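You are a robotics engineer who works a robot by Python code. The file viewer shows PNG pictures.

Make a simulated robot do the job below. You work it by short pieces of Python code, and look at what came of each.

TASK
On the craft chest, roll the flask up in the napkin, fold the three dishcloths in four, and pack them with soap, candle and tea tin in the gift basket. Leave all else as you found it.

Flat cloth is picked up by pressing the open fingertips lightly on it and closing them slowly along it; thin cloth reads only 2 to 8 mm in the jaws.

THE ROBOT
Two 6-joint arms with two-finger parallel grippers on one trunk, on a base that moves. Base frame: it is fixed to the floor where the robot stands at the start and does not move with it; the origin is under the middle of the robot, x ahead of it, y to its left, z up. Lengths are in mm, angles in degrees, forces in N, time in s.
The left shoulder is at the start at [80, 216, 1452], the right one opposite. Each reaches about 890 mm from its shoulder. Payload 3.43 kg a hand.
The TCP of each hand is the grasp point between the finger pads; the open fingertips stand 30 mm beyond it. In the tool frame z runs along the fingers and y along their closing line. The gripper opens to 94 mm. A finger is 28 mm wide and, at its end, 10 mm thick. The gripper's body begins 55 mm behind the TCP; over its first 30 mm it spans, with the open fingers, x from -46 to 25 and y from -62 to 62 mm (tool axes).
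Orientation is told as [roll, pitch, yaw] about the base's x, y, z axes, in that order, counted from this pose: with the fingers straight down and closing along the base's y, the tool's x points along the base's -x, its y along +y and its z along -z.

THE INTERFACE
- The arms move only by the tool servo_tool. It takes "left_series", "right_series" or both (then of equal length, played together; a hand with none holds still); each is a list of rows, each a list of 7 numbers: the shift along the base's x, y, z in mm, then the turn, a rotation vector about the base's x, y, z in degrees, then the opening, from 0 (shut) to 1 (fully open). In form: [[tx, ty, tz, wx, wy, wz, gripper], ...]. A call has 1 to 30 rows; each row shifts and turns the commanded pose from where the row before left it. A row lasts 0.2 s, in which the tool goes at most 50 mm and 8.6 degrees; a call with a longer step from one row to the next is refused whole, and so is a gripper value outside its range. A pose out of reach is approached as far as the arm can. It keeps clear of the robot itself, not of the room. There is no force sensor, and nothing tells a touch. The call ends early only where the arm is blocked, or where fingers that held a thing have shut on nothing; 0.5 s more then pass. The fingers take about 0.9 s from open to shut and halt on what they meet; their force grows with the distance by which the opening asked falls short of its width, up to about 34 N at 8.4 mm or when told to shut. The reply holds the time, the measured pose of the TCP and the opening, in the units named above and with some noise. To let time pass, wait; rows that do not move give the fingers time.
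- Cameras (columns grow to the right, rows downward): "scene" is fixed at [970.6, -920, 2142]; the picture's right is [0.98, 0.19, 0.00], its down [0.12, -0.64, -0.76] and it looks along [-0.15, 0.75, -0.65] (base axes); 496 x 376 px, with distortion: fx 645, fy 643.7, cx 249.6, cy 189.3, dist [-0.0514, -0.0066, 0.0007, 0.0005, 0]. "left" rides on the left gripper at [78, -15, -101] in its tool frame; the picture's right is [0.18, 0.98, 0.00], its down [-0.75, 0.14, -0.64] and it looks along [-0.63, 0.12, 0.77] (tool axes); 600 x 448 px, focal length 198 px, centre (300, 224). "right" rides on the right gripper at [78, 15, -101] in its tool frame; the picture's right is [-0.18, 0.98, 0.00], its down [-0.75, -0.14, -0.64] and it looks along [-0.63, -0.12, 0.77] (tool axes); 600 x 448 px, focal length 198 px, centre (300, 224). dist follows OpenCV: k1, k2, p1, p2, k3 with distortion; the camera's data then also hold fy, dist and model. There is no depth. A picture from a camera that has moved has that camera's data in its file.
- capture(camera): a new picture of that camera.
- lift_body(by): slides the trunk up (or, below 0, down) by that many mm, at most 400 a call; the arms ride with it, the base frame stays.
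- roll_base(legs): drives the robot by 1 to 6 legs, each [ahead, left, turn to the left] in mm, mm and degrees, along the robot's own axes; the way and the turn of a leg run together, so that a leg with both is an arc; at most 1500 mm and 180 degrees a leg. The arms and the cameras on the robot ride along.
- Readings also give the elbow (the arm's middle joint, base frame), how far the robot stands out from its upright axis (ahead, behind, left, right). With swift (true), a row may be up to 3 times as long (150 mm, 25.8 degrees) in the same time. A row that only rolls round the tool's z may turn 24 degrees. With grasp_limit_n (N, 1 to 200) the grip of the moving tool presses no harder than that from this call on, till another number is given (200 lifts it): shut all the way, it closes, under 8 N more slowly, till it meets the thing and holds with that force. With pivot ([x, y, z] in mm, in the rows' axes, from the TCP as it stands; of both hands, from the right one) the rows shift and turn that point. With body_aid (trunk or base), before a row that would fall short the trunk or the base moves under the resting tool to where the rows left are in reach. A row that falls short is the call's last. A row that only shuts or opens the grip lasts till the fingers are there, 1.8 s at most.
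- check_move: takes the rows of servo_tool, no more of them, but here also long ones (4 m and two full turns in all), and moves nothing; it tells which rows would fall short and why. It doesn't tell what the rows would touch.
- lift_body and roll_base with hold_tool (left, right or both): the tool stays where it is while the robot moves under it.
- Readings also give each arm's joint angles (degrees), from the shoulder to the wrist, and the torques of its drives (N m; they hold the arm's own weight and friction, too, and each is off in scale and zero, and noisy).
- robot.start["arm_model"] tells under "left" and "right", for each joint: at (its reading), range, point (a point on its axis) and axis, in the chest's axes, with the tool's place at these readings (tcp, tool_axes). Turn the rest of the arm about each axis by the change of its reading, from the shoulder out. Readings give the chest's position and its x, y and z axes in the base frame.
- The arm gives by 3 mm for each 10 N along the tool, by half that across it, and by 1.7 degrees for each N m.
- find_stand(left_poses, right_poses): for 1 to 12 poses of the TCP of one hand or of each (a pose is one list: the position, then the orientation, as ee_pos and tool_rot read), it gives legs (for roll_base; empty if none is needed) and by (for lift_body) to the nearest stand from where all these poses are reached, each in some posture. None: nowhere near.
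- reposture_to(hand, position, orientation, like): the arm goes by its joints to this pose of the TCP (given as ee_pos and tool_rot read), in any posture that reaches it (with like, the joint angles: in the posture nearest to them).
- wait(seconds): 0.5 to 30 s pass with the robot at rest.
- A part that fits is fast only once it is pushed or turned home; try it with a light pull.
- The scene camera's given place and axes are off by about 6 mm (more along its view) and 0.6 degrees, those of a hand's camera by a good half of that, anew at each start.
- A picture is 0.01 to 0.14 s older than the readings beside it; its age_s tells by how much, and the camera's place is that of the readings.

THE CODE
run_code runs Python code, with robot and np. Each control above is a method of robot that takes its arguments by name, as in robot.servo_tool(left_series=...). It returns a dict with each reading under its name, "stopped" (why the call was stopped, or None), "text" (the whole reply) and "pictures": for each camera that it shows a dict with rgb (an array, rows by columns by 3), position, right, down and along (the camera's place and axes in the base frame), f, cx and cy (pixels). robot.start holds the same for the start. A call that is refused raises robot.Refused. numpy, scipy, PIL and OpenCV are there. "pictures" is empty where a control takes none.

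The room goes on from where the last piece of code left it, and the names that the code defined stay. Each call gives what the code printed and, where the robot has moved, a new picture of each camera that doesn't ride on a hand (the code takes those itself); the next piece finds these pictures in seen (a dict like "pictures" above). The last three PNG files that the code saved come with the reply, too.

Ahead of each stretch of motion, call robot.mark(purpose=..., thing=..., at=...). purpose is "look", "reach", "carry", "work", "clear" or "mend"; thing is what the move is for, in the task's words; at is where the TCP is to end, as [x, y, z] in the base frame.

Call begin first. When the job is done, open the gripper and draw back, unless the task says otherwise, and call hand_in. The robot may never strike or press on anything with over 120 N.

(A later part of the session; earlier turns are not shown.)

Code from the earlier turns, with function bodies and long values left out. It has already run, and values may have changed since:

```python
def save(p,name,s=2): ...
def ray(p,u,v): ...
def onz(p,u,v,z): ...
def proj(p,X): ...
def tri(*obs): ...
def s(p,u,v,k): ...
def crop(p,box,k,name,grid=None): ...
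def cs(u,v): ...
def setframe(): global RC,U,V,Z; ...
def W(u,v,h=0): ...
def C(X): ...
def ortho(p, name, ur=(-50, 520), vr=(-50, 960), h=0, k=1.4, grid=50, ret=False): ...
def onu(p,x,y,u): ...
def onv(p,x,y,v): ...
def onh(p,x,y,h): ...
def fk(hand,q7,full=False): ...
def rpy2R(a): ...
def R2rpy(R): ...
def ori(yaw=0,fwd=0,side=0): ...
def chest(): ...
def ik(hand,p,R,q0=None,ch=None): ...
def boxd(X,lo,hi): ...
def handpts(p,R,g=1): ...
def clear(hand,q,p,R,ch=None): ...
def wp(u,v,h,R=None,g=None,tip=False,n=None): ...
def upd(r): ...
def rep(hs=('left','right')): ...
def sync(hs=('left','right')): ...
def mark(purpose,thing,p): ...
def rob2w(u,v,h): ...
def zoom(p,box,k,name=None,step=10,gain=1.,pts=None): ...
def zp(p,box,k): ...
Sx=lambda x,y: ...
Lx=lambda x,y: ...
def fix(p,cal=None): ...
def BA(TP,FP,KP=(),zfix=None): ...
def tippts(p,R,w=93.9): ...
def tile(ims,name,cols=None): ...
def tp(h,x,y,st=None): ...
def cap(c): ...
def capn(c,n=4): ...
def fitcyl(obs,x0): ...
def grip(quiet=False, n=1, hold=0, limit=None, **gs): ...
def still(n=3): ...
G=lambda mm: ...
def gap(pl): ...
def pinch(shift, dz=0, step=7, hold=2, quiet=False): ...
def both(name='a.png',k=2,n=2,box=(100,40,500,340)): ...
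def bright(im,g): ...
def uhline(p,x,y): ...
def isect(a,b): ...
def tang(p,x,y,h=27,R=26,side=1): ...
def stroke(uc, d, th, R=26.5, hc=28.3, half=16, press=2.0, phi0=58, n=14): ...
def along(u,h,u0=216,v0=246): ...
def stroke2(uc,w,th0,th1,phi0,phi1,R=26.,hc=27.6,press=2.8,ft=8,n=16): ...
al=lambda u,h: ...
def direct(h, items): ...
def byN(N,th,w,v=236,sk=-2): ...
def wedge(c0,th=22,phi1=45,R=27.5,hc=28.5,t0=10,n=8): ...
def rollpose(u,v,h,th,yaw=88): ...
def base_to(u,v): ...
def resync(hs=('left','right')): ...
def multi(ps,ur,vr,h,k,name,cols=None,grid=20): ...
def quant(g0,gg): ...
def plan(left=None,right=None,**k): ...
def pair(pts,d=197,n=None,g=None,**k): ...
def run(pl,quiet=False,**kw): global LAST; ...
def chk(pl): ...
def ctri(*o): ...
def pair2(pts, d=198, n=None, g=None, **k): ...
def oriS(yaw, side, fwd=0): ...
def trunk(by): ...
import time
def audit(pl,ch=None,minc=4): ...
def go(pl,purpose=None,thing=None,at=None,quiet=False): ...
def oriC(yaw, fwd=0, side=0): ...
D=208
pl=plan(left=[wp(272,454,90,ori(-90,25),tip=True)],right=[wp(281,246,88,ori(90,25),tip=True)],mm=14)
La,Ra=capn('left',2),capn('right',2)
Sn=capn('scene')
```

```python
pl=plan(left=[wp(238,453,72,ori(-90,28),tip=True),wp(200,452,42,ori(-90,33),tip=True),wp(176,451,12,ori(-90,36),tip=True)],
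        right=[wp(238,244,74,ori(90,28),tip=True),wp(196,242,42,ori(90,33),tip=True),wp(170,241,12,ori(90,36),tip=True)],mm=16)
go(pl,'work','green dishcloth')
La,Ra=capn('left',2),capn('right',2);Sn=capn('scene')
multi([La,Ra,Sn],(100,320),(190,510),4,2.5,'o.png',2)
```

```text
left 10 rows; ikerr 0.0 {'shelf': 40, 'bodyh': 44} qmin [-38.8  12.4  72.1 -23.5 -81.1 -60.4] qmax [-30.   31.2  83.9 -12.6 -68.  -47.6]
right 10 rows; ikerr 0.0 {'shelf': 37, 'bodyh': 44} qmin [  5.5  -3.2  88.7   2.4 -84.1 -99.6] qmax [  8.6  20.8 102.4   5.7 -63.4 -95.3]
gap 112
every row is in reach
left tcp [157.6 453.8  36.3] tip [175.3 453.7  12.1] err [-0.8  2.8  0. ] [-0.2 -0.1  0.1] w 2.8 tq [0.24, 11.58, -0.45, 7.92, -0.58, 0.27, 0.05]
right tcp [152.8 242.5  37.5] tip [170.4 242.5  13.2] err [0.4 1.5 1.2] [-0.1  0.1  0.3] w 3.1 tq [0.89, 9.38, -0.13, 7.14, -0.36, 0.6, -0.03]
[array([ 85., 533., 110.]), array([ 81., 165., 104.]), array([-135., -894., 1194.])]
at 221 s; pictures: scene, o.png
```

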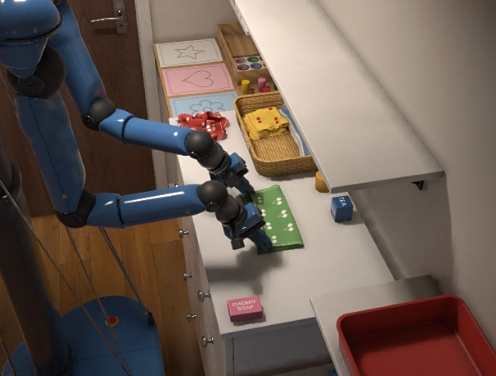

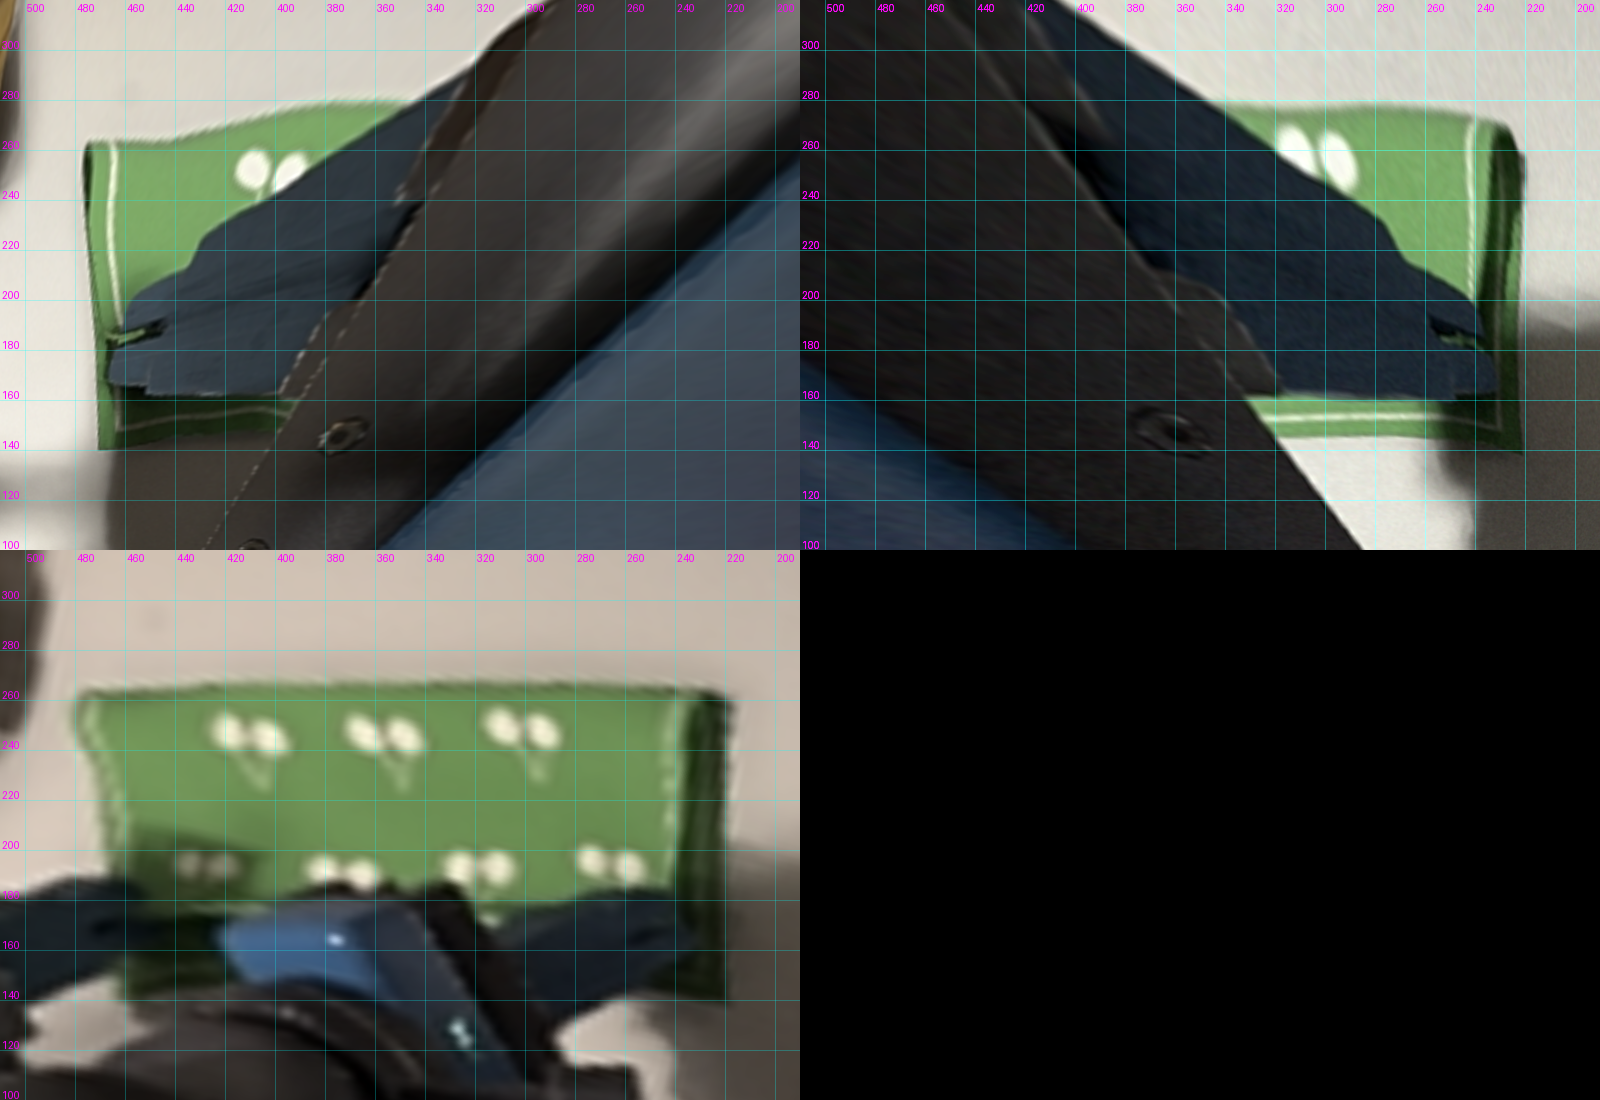

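```python
def release_both(uL,vL,uR,vR,yl=-90,yr=90,t=36):
    out={}
    for h,u,v,y,sg in(('left',uL,vL,yl,-1),('right',uR,vR,yr,1)):
        Rq=oriC(y,t);g=G(24)
        out.update(direct(h,[(W(u-2,v+sg,12),Rq,0),(W(u-1,v+sg,16),Rq,g),(W(u,v+sg,17),Rq,g),(W(u,v+sg,17),Rq,g),(W(u-8,v+sg,17),Rq,g),(W(u-20,v+sg,17),Rq,g),(W(u-33,v+sg,17),Rq,g),(W(u-46,v+sg,20),Rq,g),(W(u-56,v-sg*3,34),oriC(y,t-3),g),(W(u-60,v-sg*6,46),oriC(y,t-6),g)]))
    return out
go(release_both(176,451,170,241),'clear','green dishcloth')
La,Ra=capn('left',2),capn('right',2);Sn=capn('scene')
multi([La,Ra,Sn],(100,320),(190,510),4,2.5,'o2.png',2)
```

```text
left 10 rows; ikerr 0.0 {'bodyh': 44} qmin [-43.    6.7  83.5 -24.9 -82.9 -49.7] qmax [-38.9  12.5  98.3 -19.6 -68.2 -44.9]
right 10 rows; ikerr 0.0 {'bodyh': 44} qmin [   8.4  -10.3  102.4    5.6  -78.  -100.9] qmax [ 10.9  -3.1 115.7   6.4 -63.4 -99.4]
gap 112
every row is in reach
left tcp [100.  459.8  72.4] tip [115.1 459.6  46.4] err [-1.   2.8  0.4] [-0.4 -0.1  0.1] w 23.9 tq [-0.15, 10.71, -0.53, 7.43, -0.34, 0.62, 0.06]
right tcp [ 95.6 236.3  73.2] tip [110.6 236.3  47.2] err [0.6 1.3 1.2] [-0.3 -0.1  0.3] w 24.2 tq [0.39, 7.55, -0.01, 7.6, 0.03, 0.61, -0.19]
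[array([ 36., 539., 153.]), array([ 31., 159., 147.]), array([-135., -894., 1194.])]
at 223 s; pictures: scene, o2.png
```

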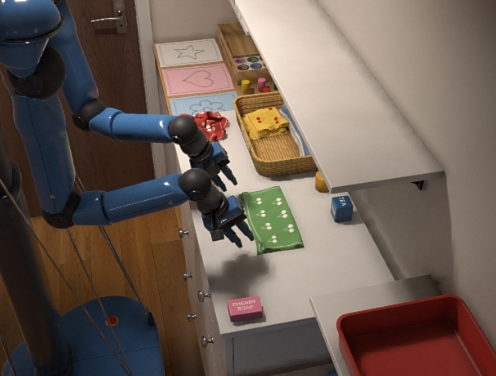

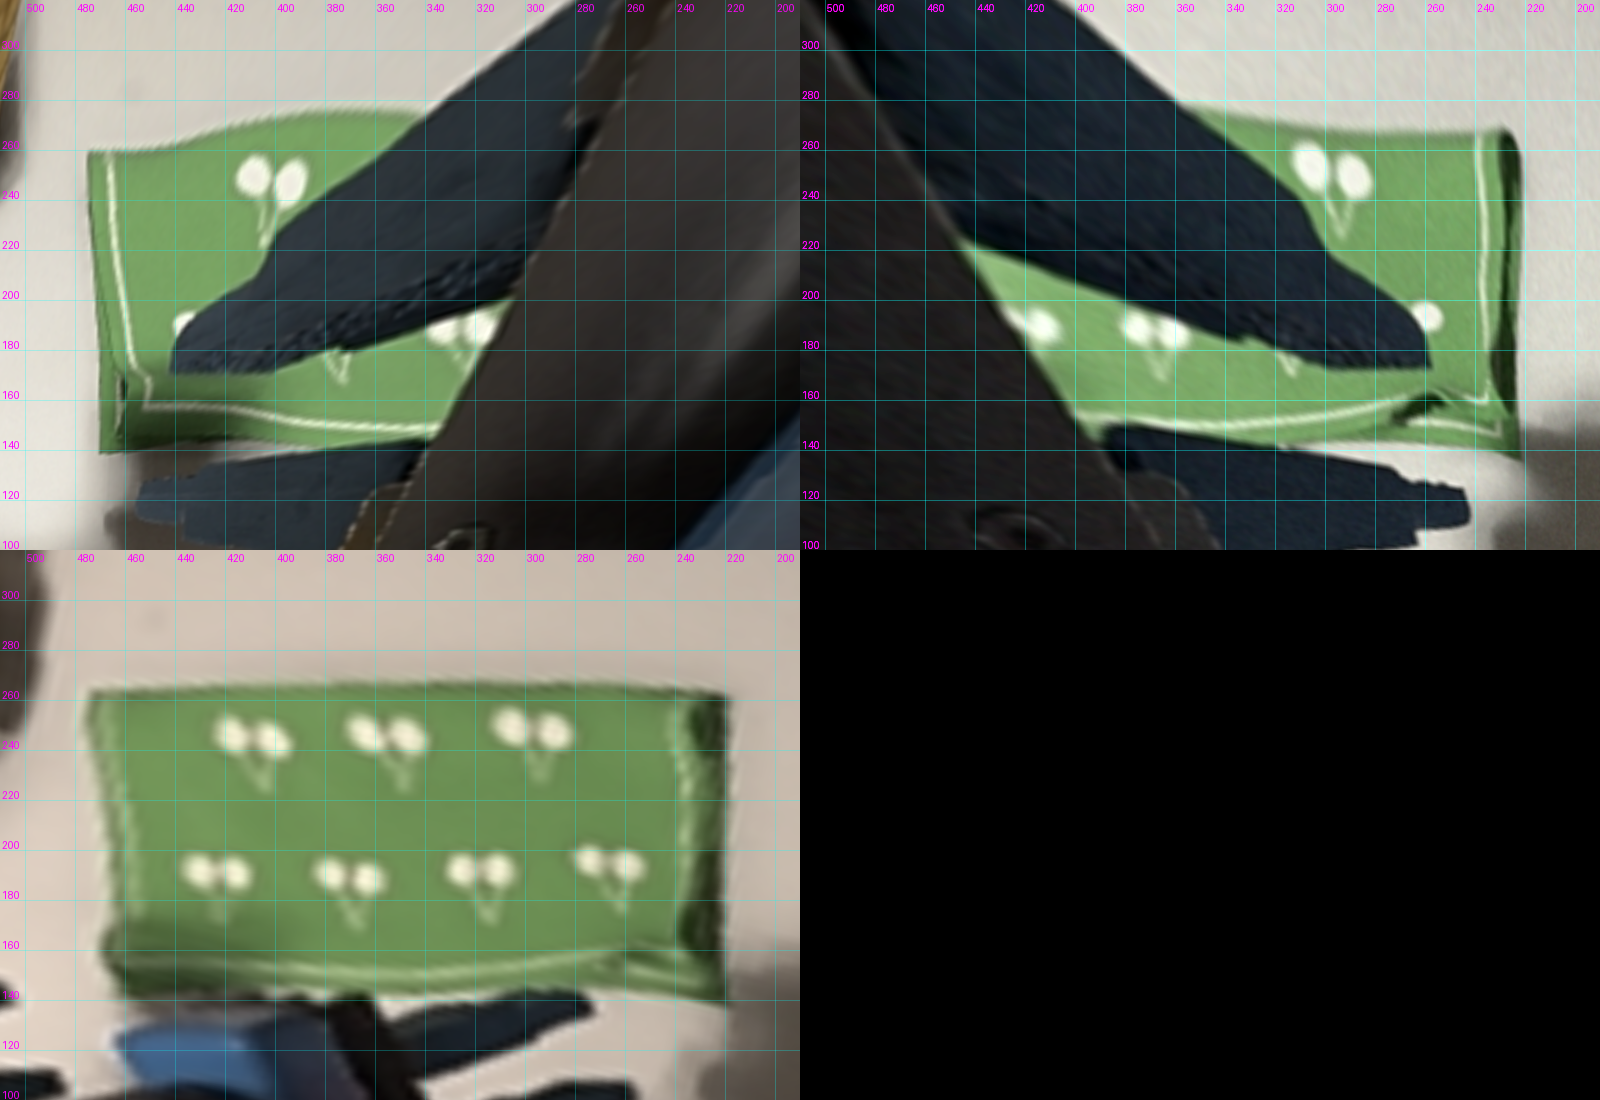

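```python
import inspect
rep()
```

```text
left tcp [100.  459.8  72.4] tip [115.1 459.6  46.4] err [-1.   2.8  0.4] [-0.4 -0.1  0.1] w 23.9 tq [-0.15, 10.71, -0.53, 7.43, -0.34, 0.62, 0.06]
right tcp [ 95.6 236.3  73.2] tip [110.6 236.3  47.2] err [0.6 1.3 1.2] [-0.3 -0.1  0.3] w 24.2 tq [0.39, 7.55, -0.01, 7.6, 0.03, 0.61, -0.19]
at 223 s; pictures: none, as the robot has not moved
```

```python
s=capn('scene',6);a,b=both('a.png')
zoom(s,(0,0,496,376),3,'s.png',step=50)
multi([s,a,b],(60,330),(170,530),2,2,'m.png',cols=2)
```

```text
[array([-135., -894., 1194.]), array([ 36., 539., 153.]), array([ 31., 159., 147.])]
at 223 s; pictures: a.png, s.png, m.png
```

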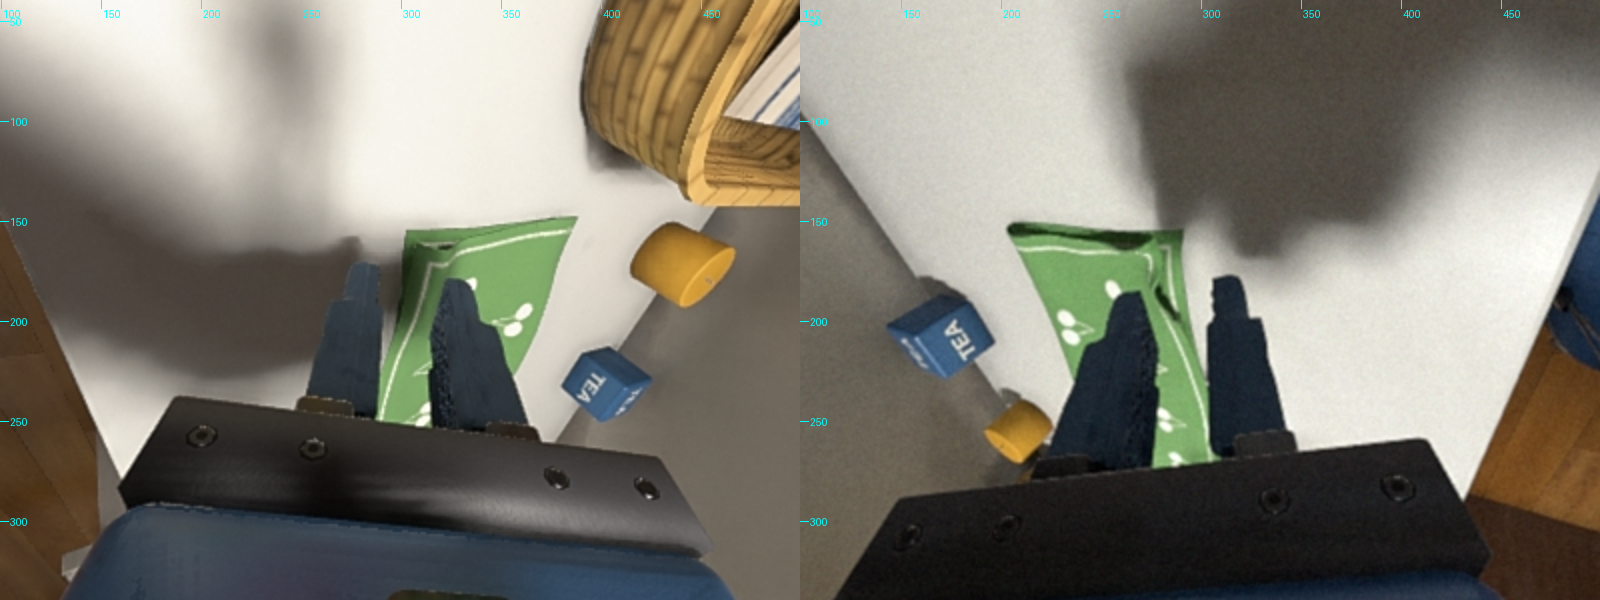

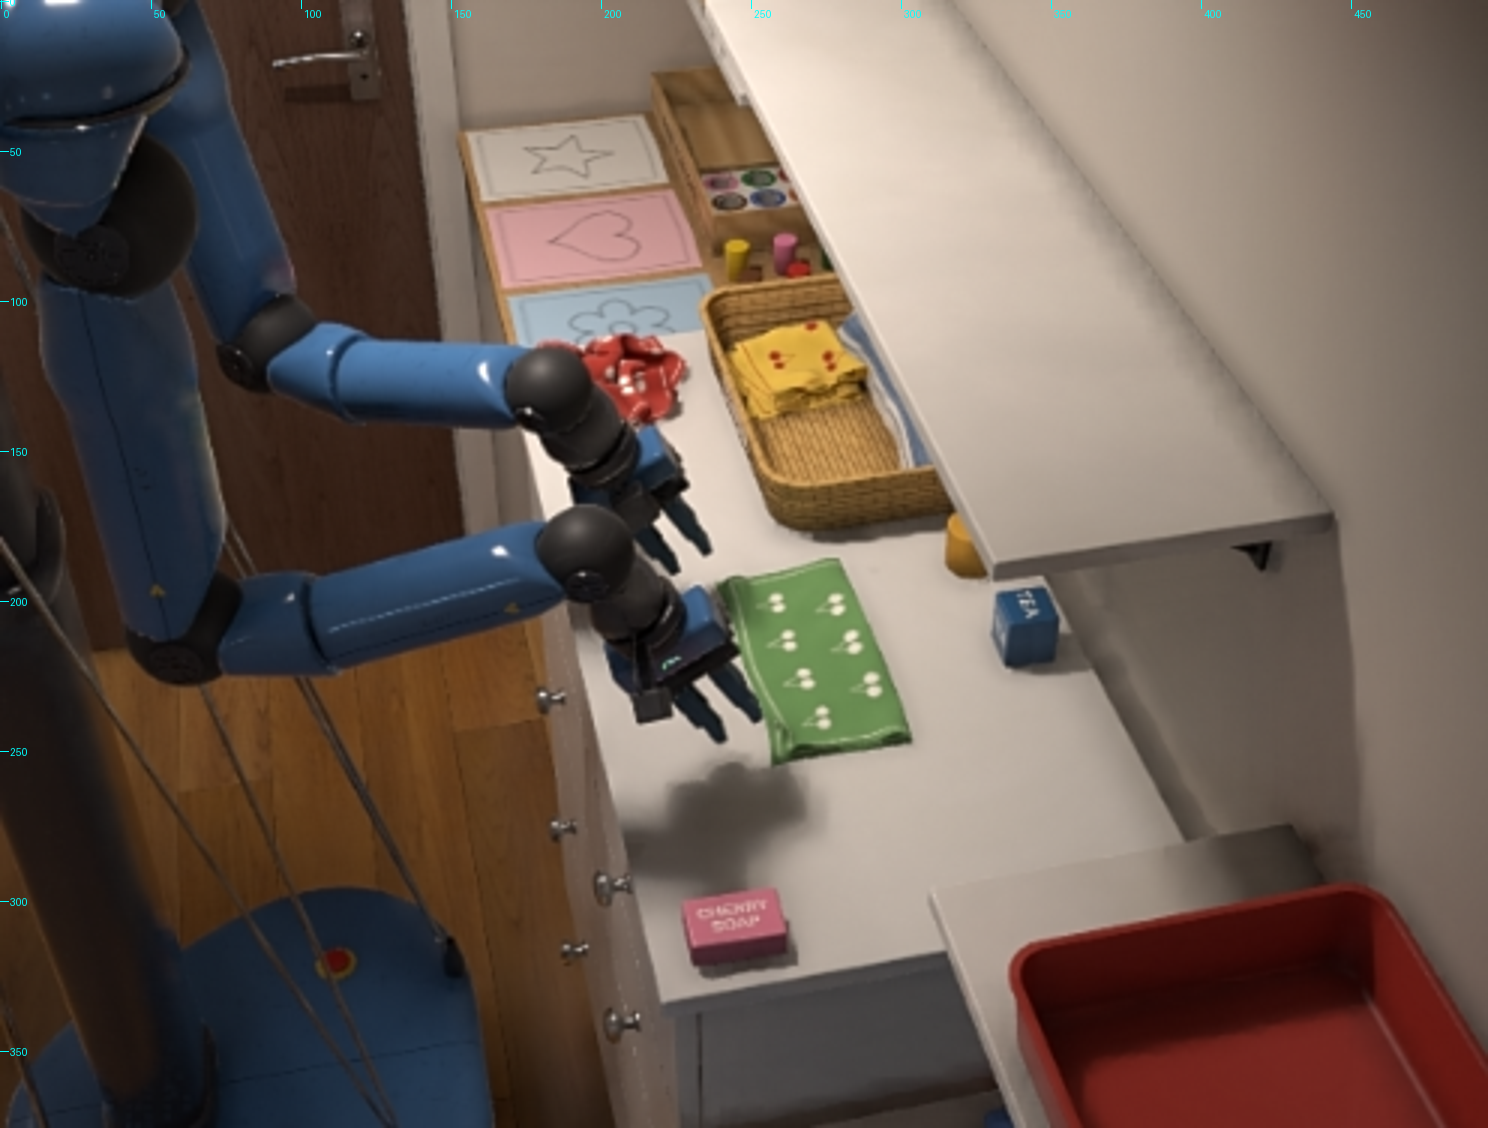

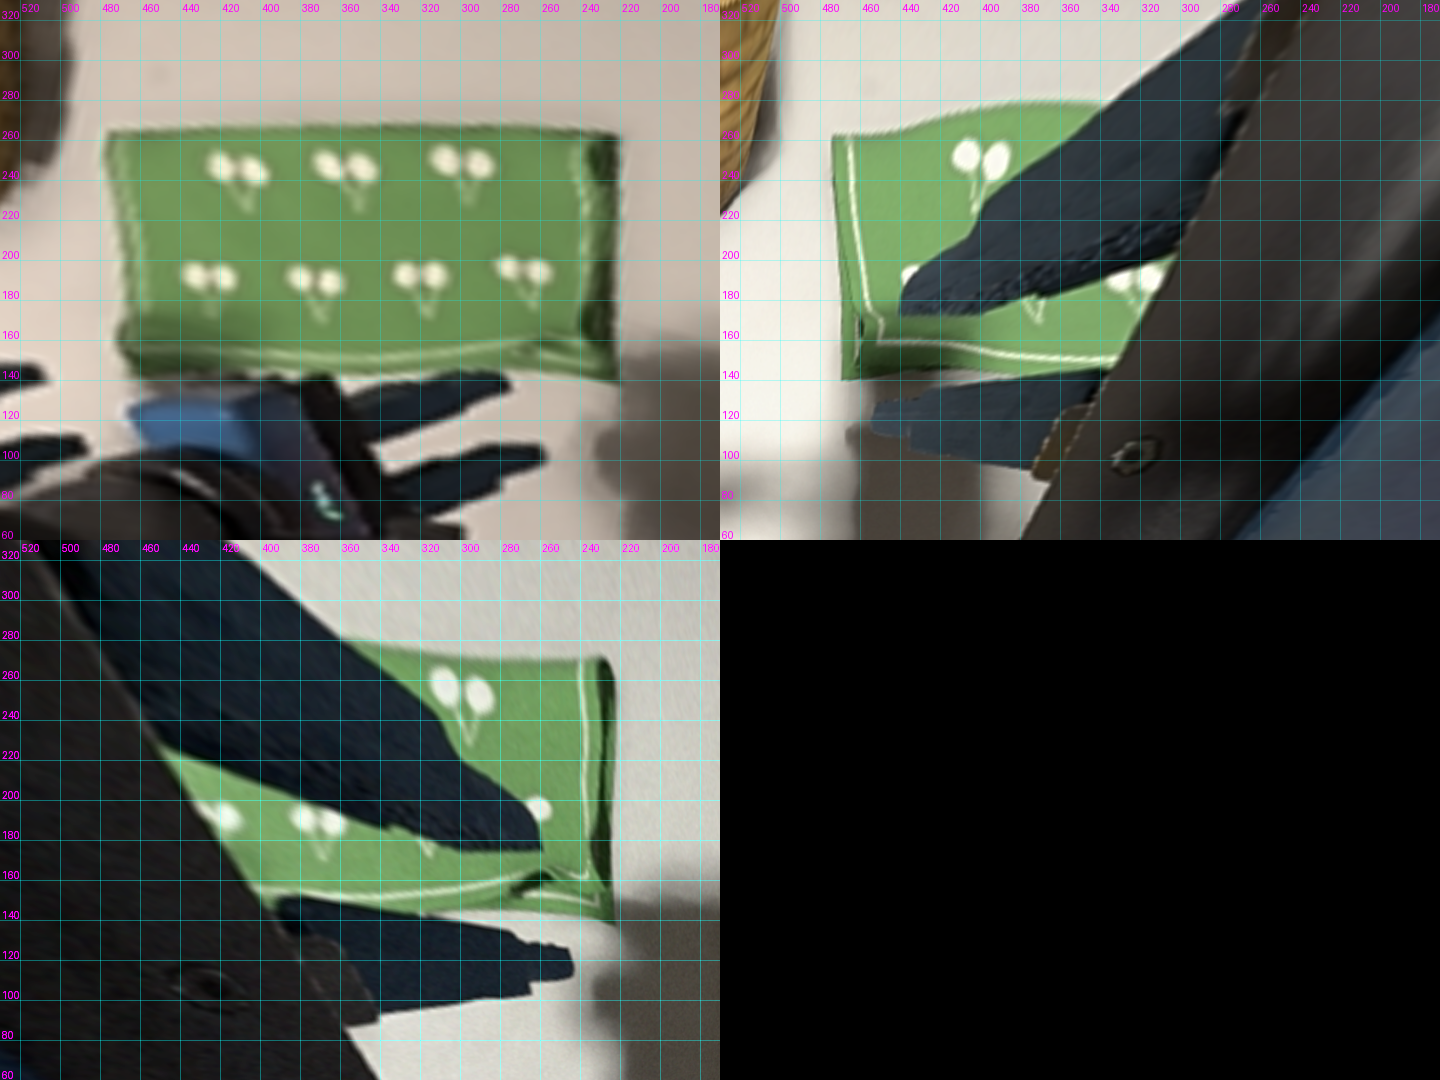

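```python
Rg=oriS(2,-3.5)
pl=plan(left=[wp(125,520,95,ori(-60,24),G(40),tip=True),wp(150,625,120,ori(-8,16),G(50),tip=True)],
        right=[wp(135,300,75,ori(60,18),G(46),tip=True),wp(185,420,55,ori(12,3,-3),G(46),tip=True),wp(195,450,22,Rg,G(46),tip=True)])
print(audit(pl),chk(pl))
```

```text
left 16 rows; ikerr 0.0 {} qmin [ -40.8    7.4   99.6  -19.  -107.1  -48.2] qmax [-14.2  11.7 111.8  -4.1 -84.3   4.6]
right 16 rows; ikerr 0.0 {'shelf': 43} qmin [ -19.3   -7.3   69.2   -5.3 -104.6  -96.2] qmax [  9.4  28.3 116.2   4.4 -80.2  16.7]
gap 58
every row is in reach
True True
at 223 s; pictures: scene
```

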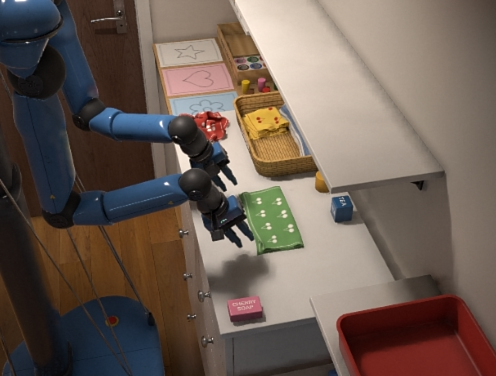

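```python
go(pl,'reach','green dishcloth',W(195,451,30));a,b=both('a.png')
multi([a,b],(110,300),(380,530),2,4,'m.png',cols=2,grid=10)
```

```text
left 16 rows; ikerr 0.0 {} qmin [ -40.8    7.4   99.6  -19.  -107.1  -48.2] qmax [-14.2  11.7 111.8  -4.1 -84.3   4.6]
right 16 rows; ikerr 0.0 {'shelf': 43} qmin [ -19.3   -7.3   69.2   -5.3 -104.6  -96.2] qmax [  9.4  28.3 116.2   4.4 -80.2  16.7]
gap 58
every row is in reach
left tcp [140.5 627.9 149. ] tip [148.9 627.9 120.2] err [-1.2  2.9  0.2] [-0.1 -0.1  0.3] w 49.9 tq [-0.31, 10.88, -0.46, 7.04, -0.04, 0.39, -0.01]
right tcp [194.9 452.5  53. ] tip [194.9 450.7  23.1] err [0.  0.7 1.1] [-0.   0.2 -0.1] w 45.9 tq [-0.22, 17.99, -0.31, 7.37, -0.14, -0.14, -0.17]
[array([ 35., 623., 225.]), array([117., 476., 148.])]
at 227 s; pictures: scene, a.png, m.png
```

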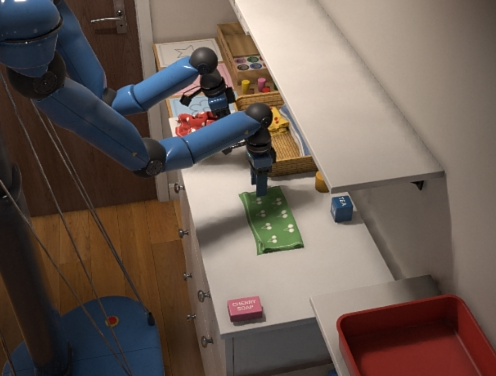

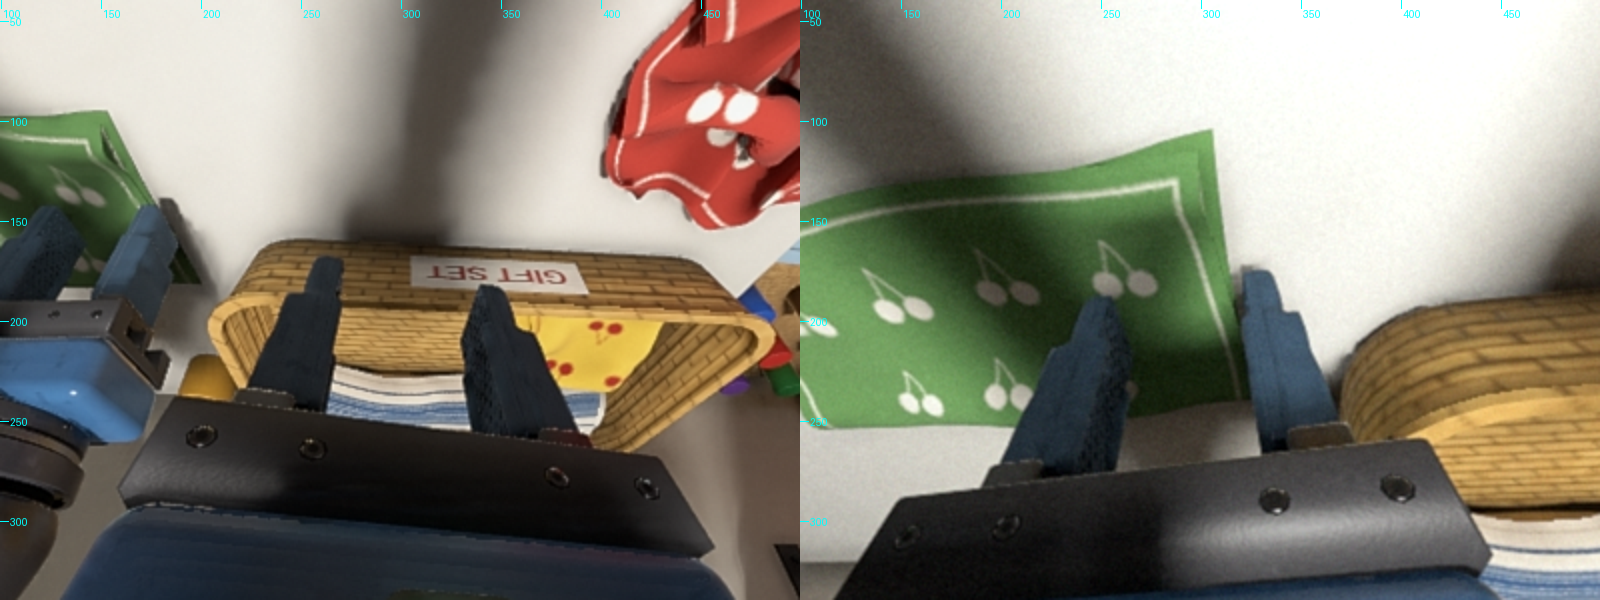

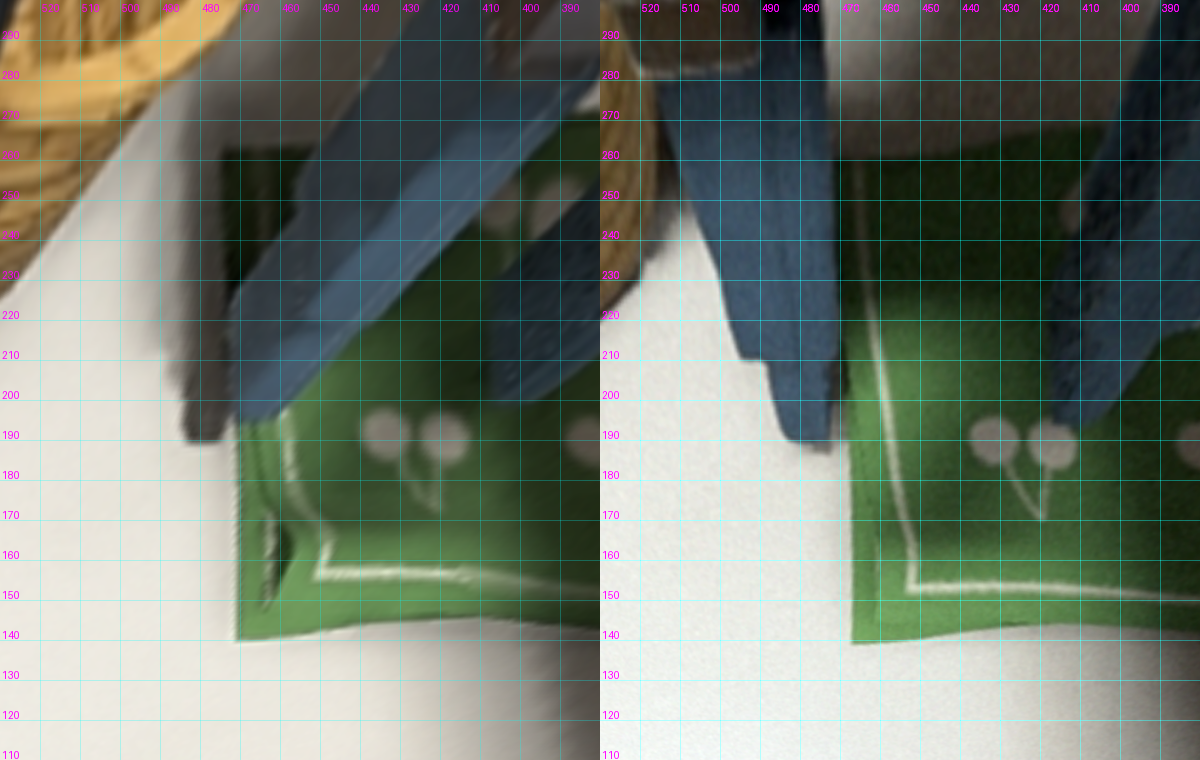

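```python
pl=direct('right',[(W(196,450,10),Rg,G(46)),(W(196,450,3),Rg,G(46)),(W(196,450,0),Rg,G(46))])
run(pl)
pinch(dict(right=-4*V),dz=.5,step=6)
a,b=both('a.png');s=capn('scene',4)
multi([s,a,b],(100,300),(190,520),2,2,'m.png',cols=2)
```

```text
right tcp [196.7 453.   32.6] tip [196.7 451.2   2.7] err [0.8 1.2 2.7] [-0.   0.1 -0. ] w 45.6 tq [0.53, 17.31, -0.19, 6.63, 0.0, 0.13, -0.12]
right tcp [196.  449.5  32.5] tip [196.1 447.7   2.6] err [0.1 1.7 2.1] [ 0.1 -0.1  0.1] w 6.5 tq [0.63, 15.94, 0.22, 6.19, -0.23, -0.27, -0.05]
[array([-135., -894., 1194.]), array([ 35., 623., 225.]), array([117., 472., 127.])]
at 237 s; pictures: scene, a.png, m.png
```

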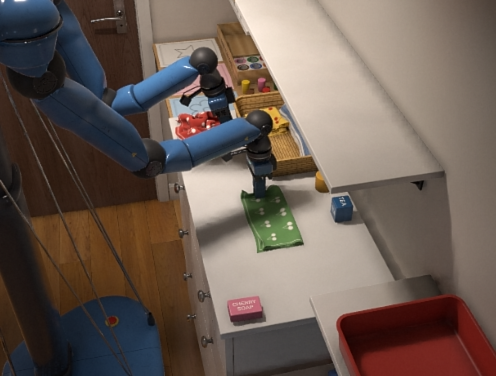

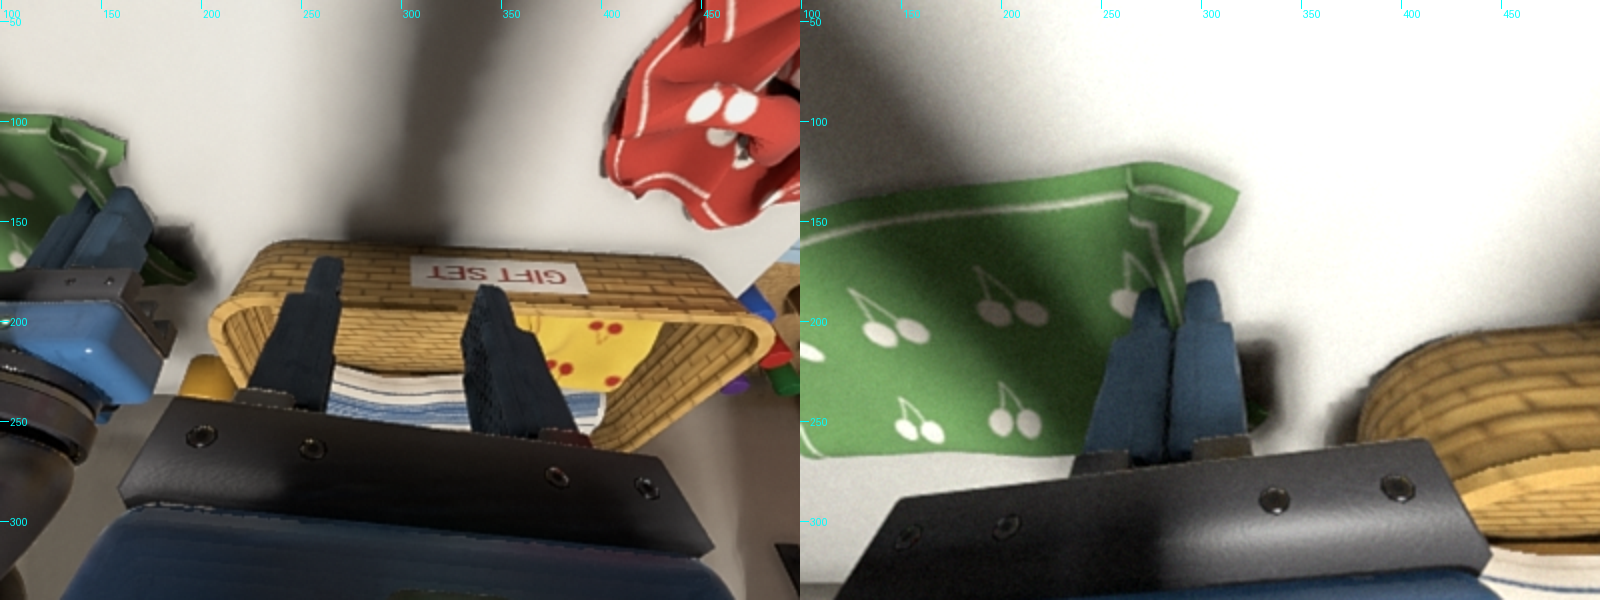

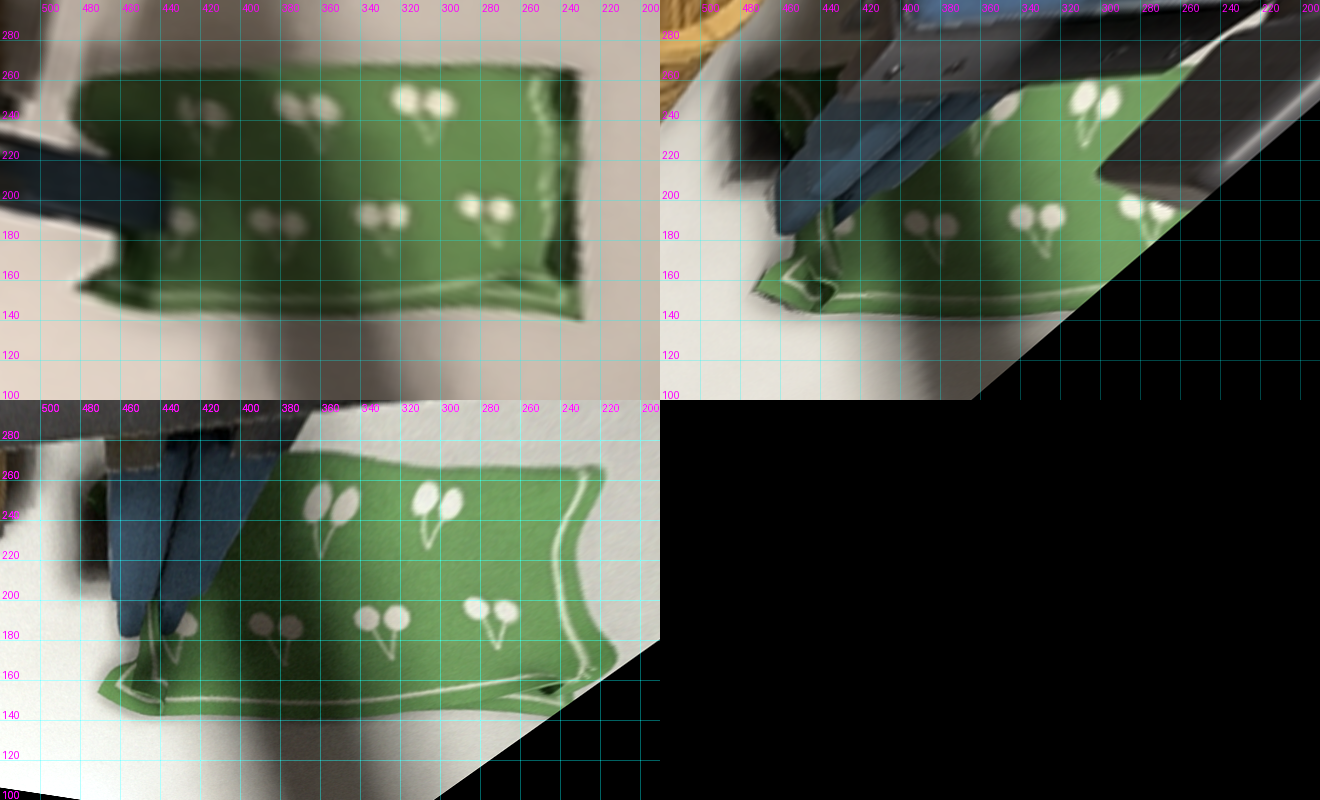

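```python
v0=446
pl=plan(right=[wp(196,v0-9,34,oriS(2,1),0,tip=True),wp(196,v0-42,68,oriS(1.5,11,2),0,tip=True),wp(196,v0-89,76,oriS(1,21,4),0,tip=True),wp(196,v0-135,56,oriS(0,30,5),0,tip=True)],mm=16)
go(pl,'work','green dishcloth',W(196,250,40))
a,b=both('a.png');s=capn('scene',4)
multi([s,a,b],(100,300),(190,520),2,2,'m.png',cols=2);zoom(s,(200,130,340,280),7,'s.png')
```

```text
right 14 rows; ikerr 0.0 {'shelf': 28} qmin [ -18.3   21.6   67.2   -2.5 -104.4   -5.4] qmax [ 11.5  28.   86.3  31.  -95.9  16. ]
every row is in reach
right tcp [193.3 297.1  83.3] tip [195.8 311.9  57.3] err [-0.2  1.1  1.4] [-0.4 -0.  -0.2] w 5.6 tq [-0.31, 15.6, -0.2, 7.21, 0.65, -0.01, -0.08]
[array([-135., -894., 1194.]), array([ 36., 623., 225.]), array([107., 270., 170.])]
at 240 s; pictures: scene, a.png, m.png, s.png
```

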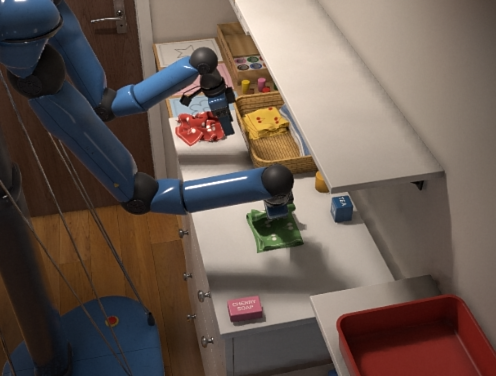

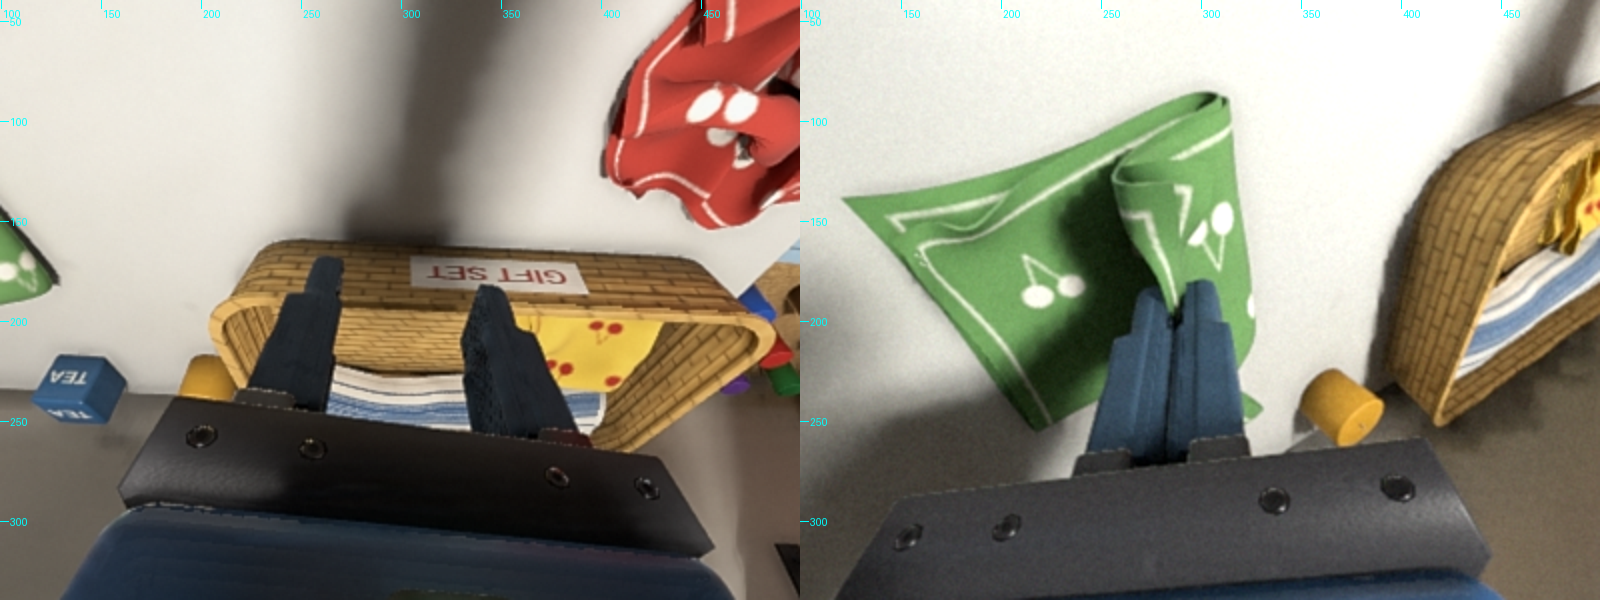

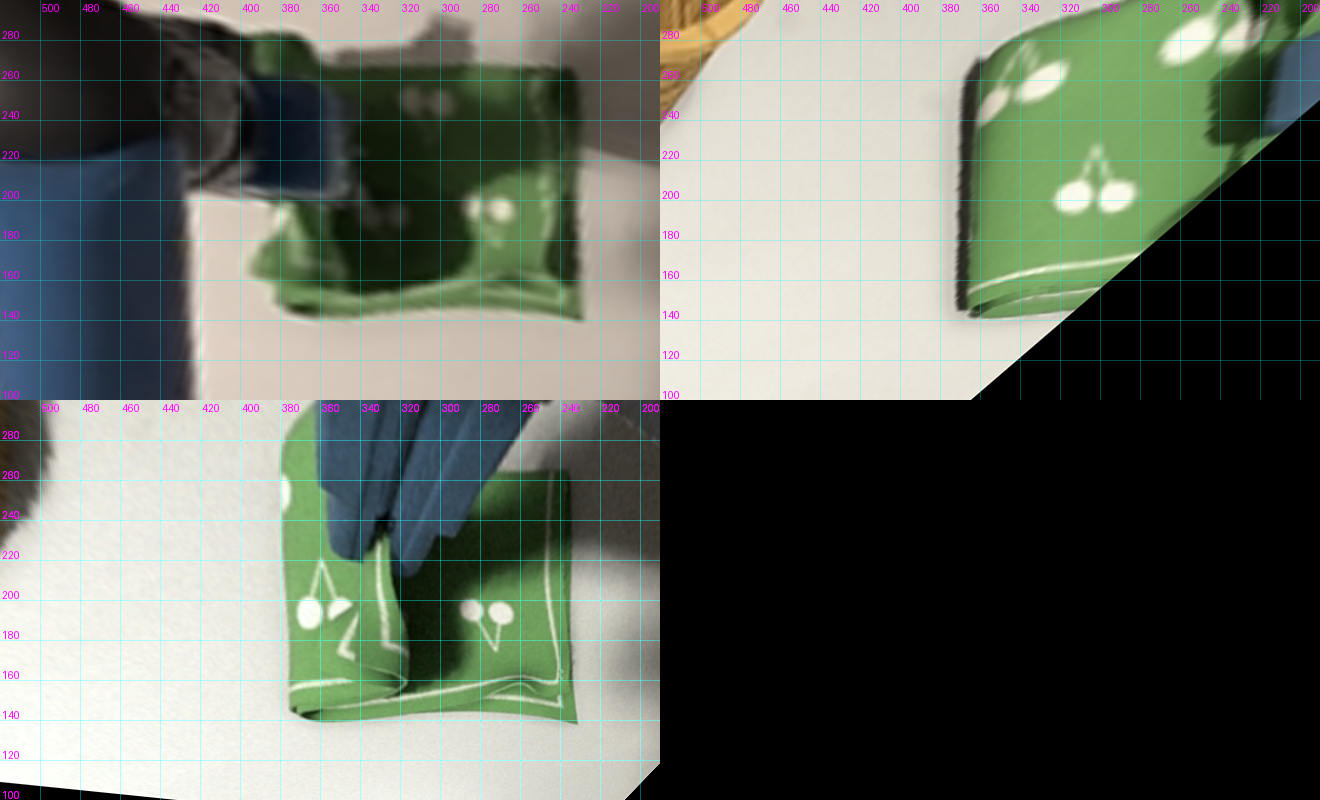

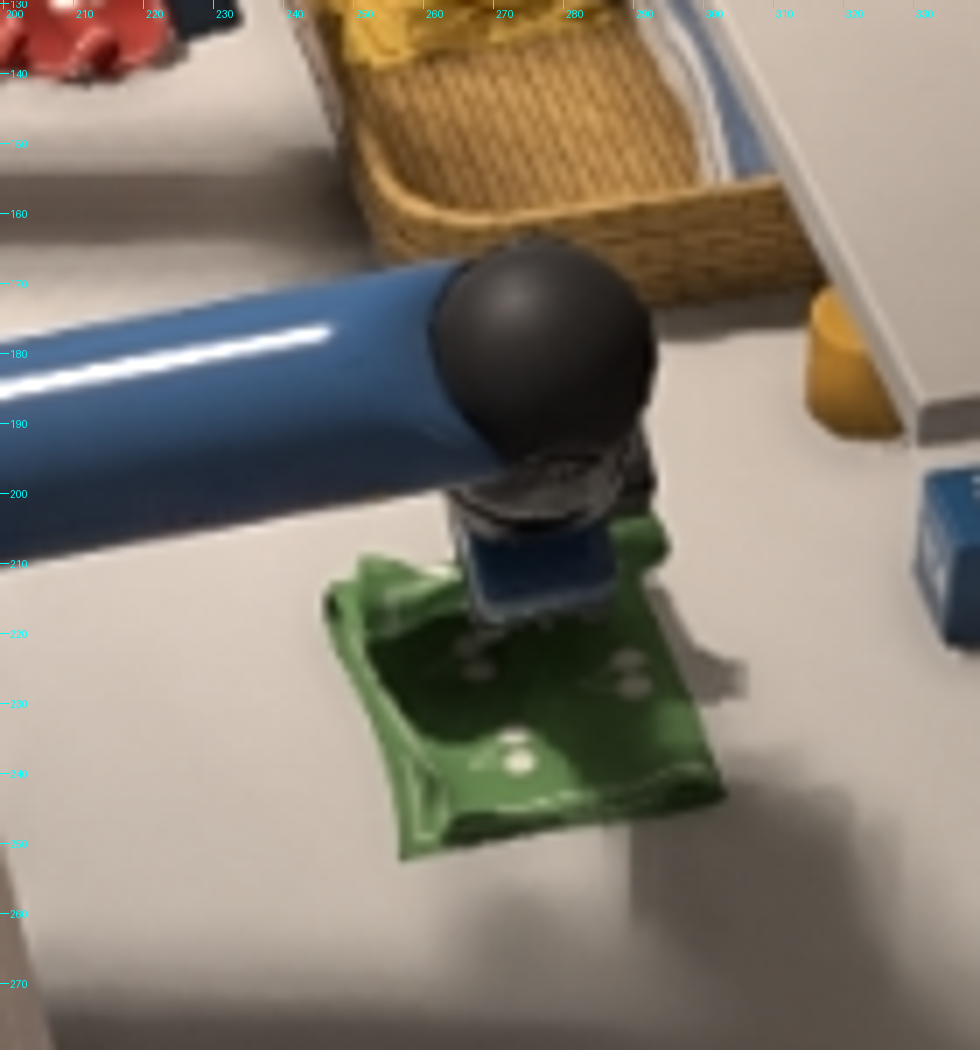

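```python
pl=plan(right=[wp(195,280,36,oriS(0,34,5),0,tip=True),wp(194,256,18,oriS(0,37,5),0,tip=True)],mm=12)
go(pl,'work','green dishcloth',W(194,240,40))
a,b=both('a.png');s=capn('scene',4)
multi([s,a,b],(100,300),(190,420),2,2,'m.png',cols=3);zoom(s,(200,130,340,280),7,'s.png')
```

```text
right 7 rows; ikerr 0.0 {'bodyh': 46} qmin [  12.3   21.9   64.3   31.6 -100.9  -18. ] qmax [ 20.3  25.6  79.   36.6 -97.6  -6.3]
every row is in reach
right tcp [192.1 238.6  43.2] tip [194.5 256.5  19.3] err [0.6 0.6 1.3] [-0.2  0.1  0.1] w 5.3 tq [0.28, 17.19, -0.26, 7.15, 0.57, -0.17, -0.07]
[array([-135., -894., 1194.]), array([ 36., 623., 225.]), array([106., 199., 126.])]
at 242 s; pictures: scene, a.png, m.png, s.png
```

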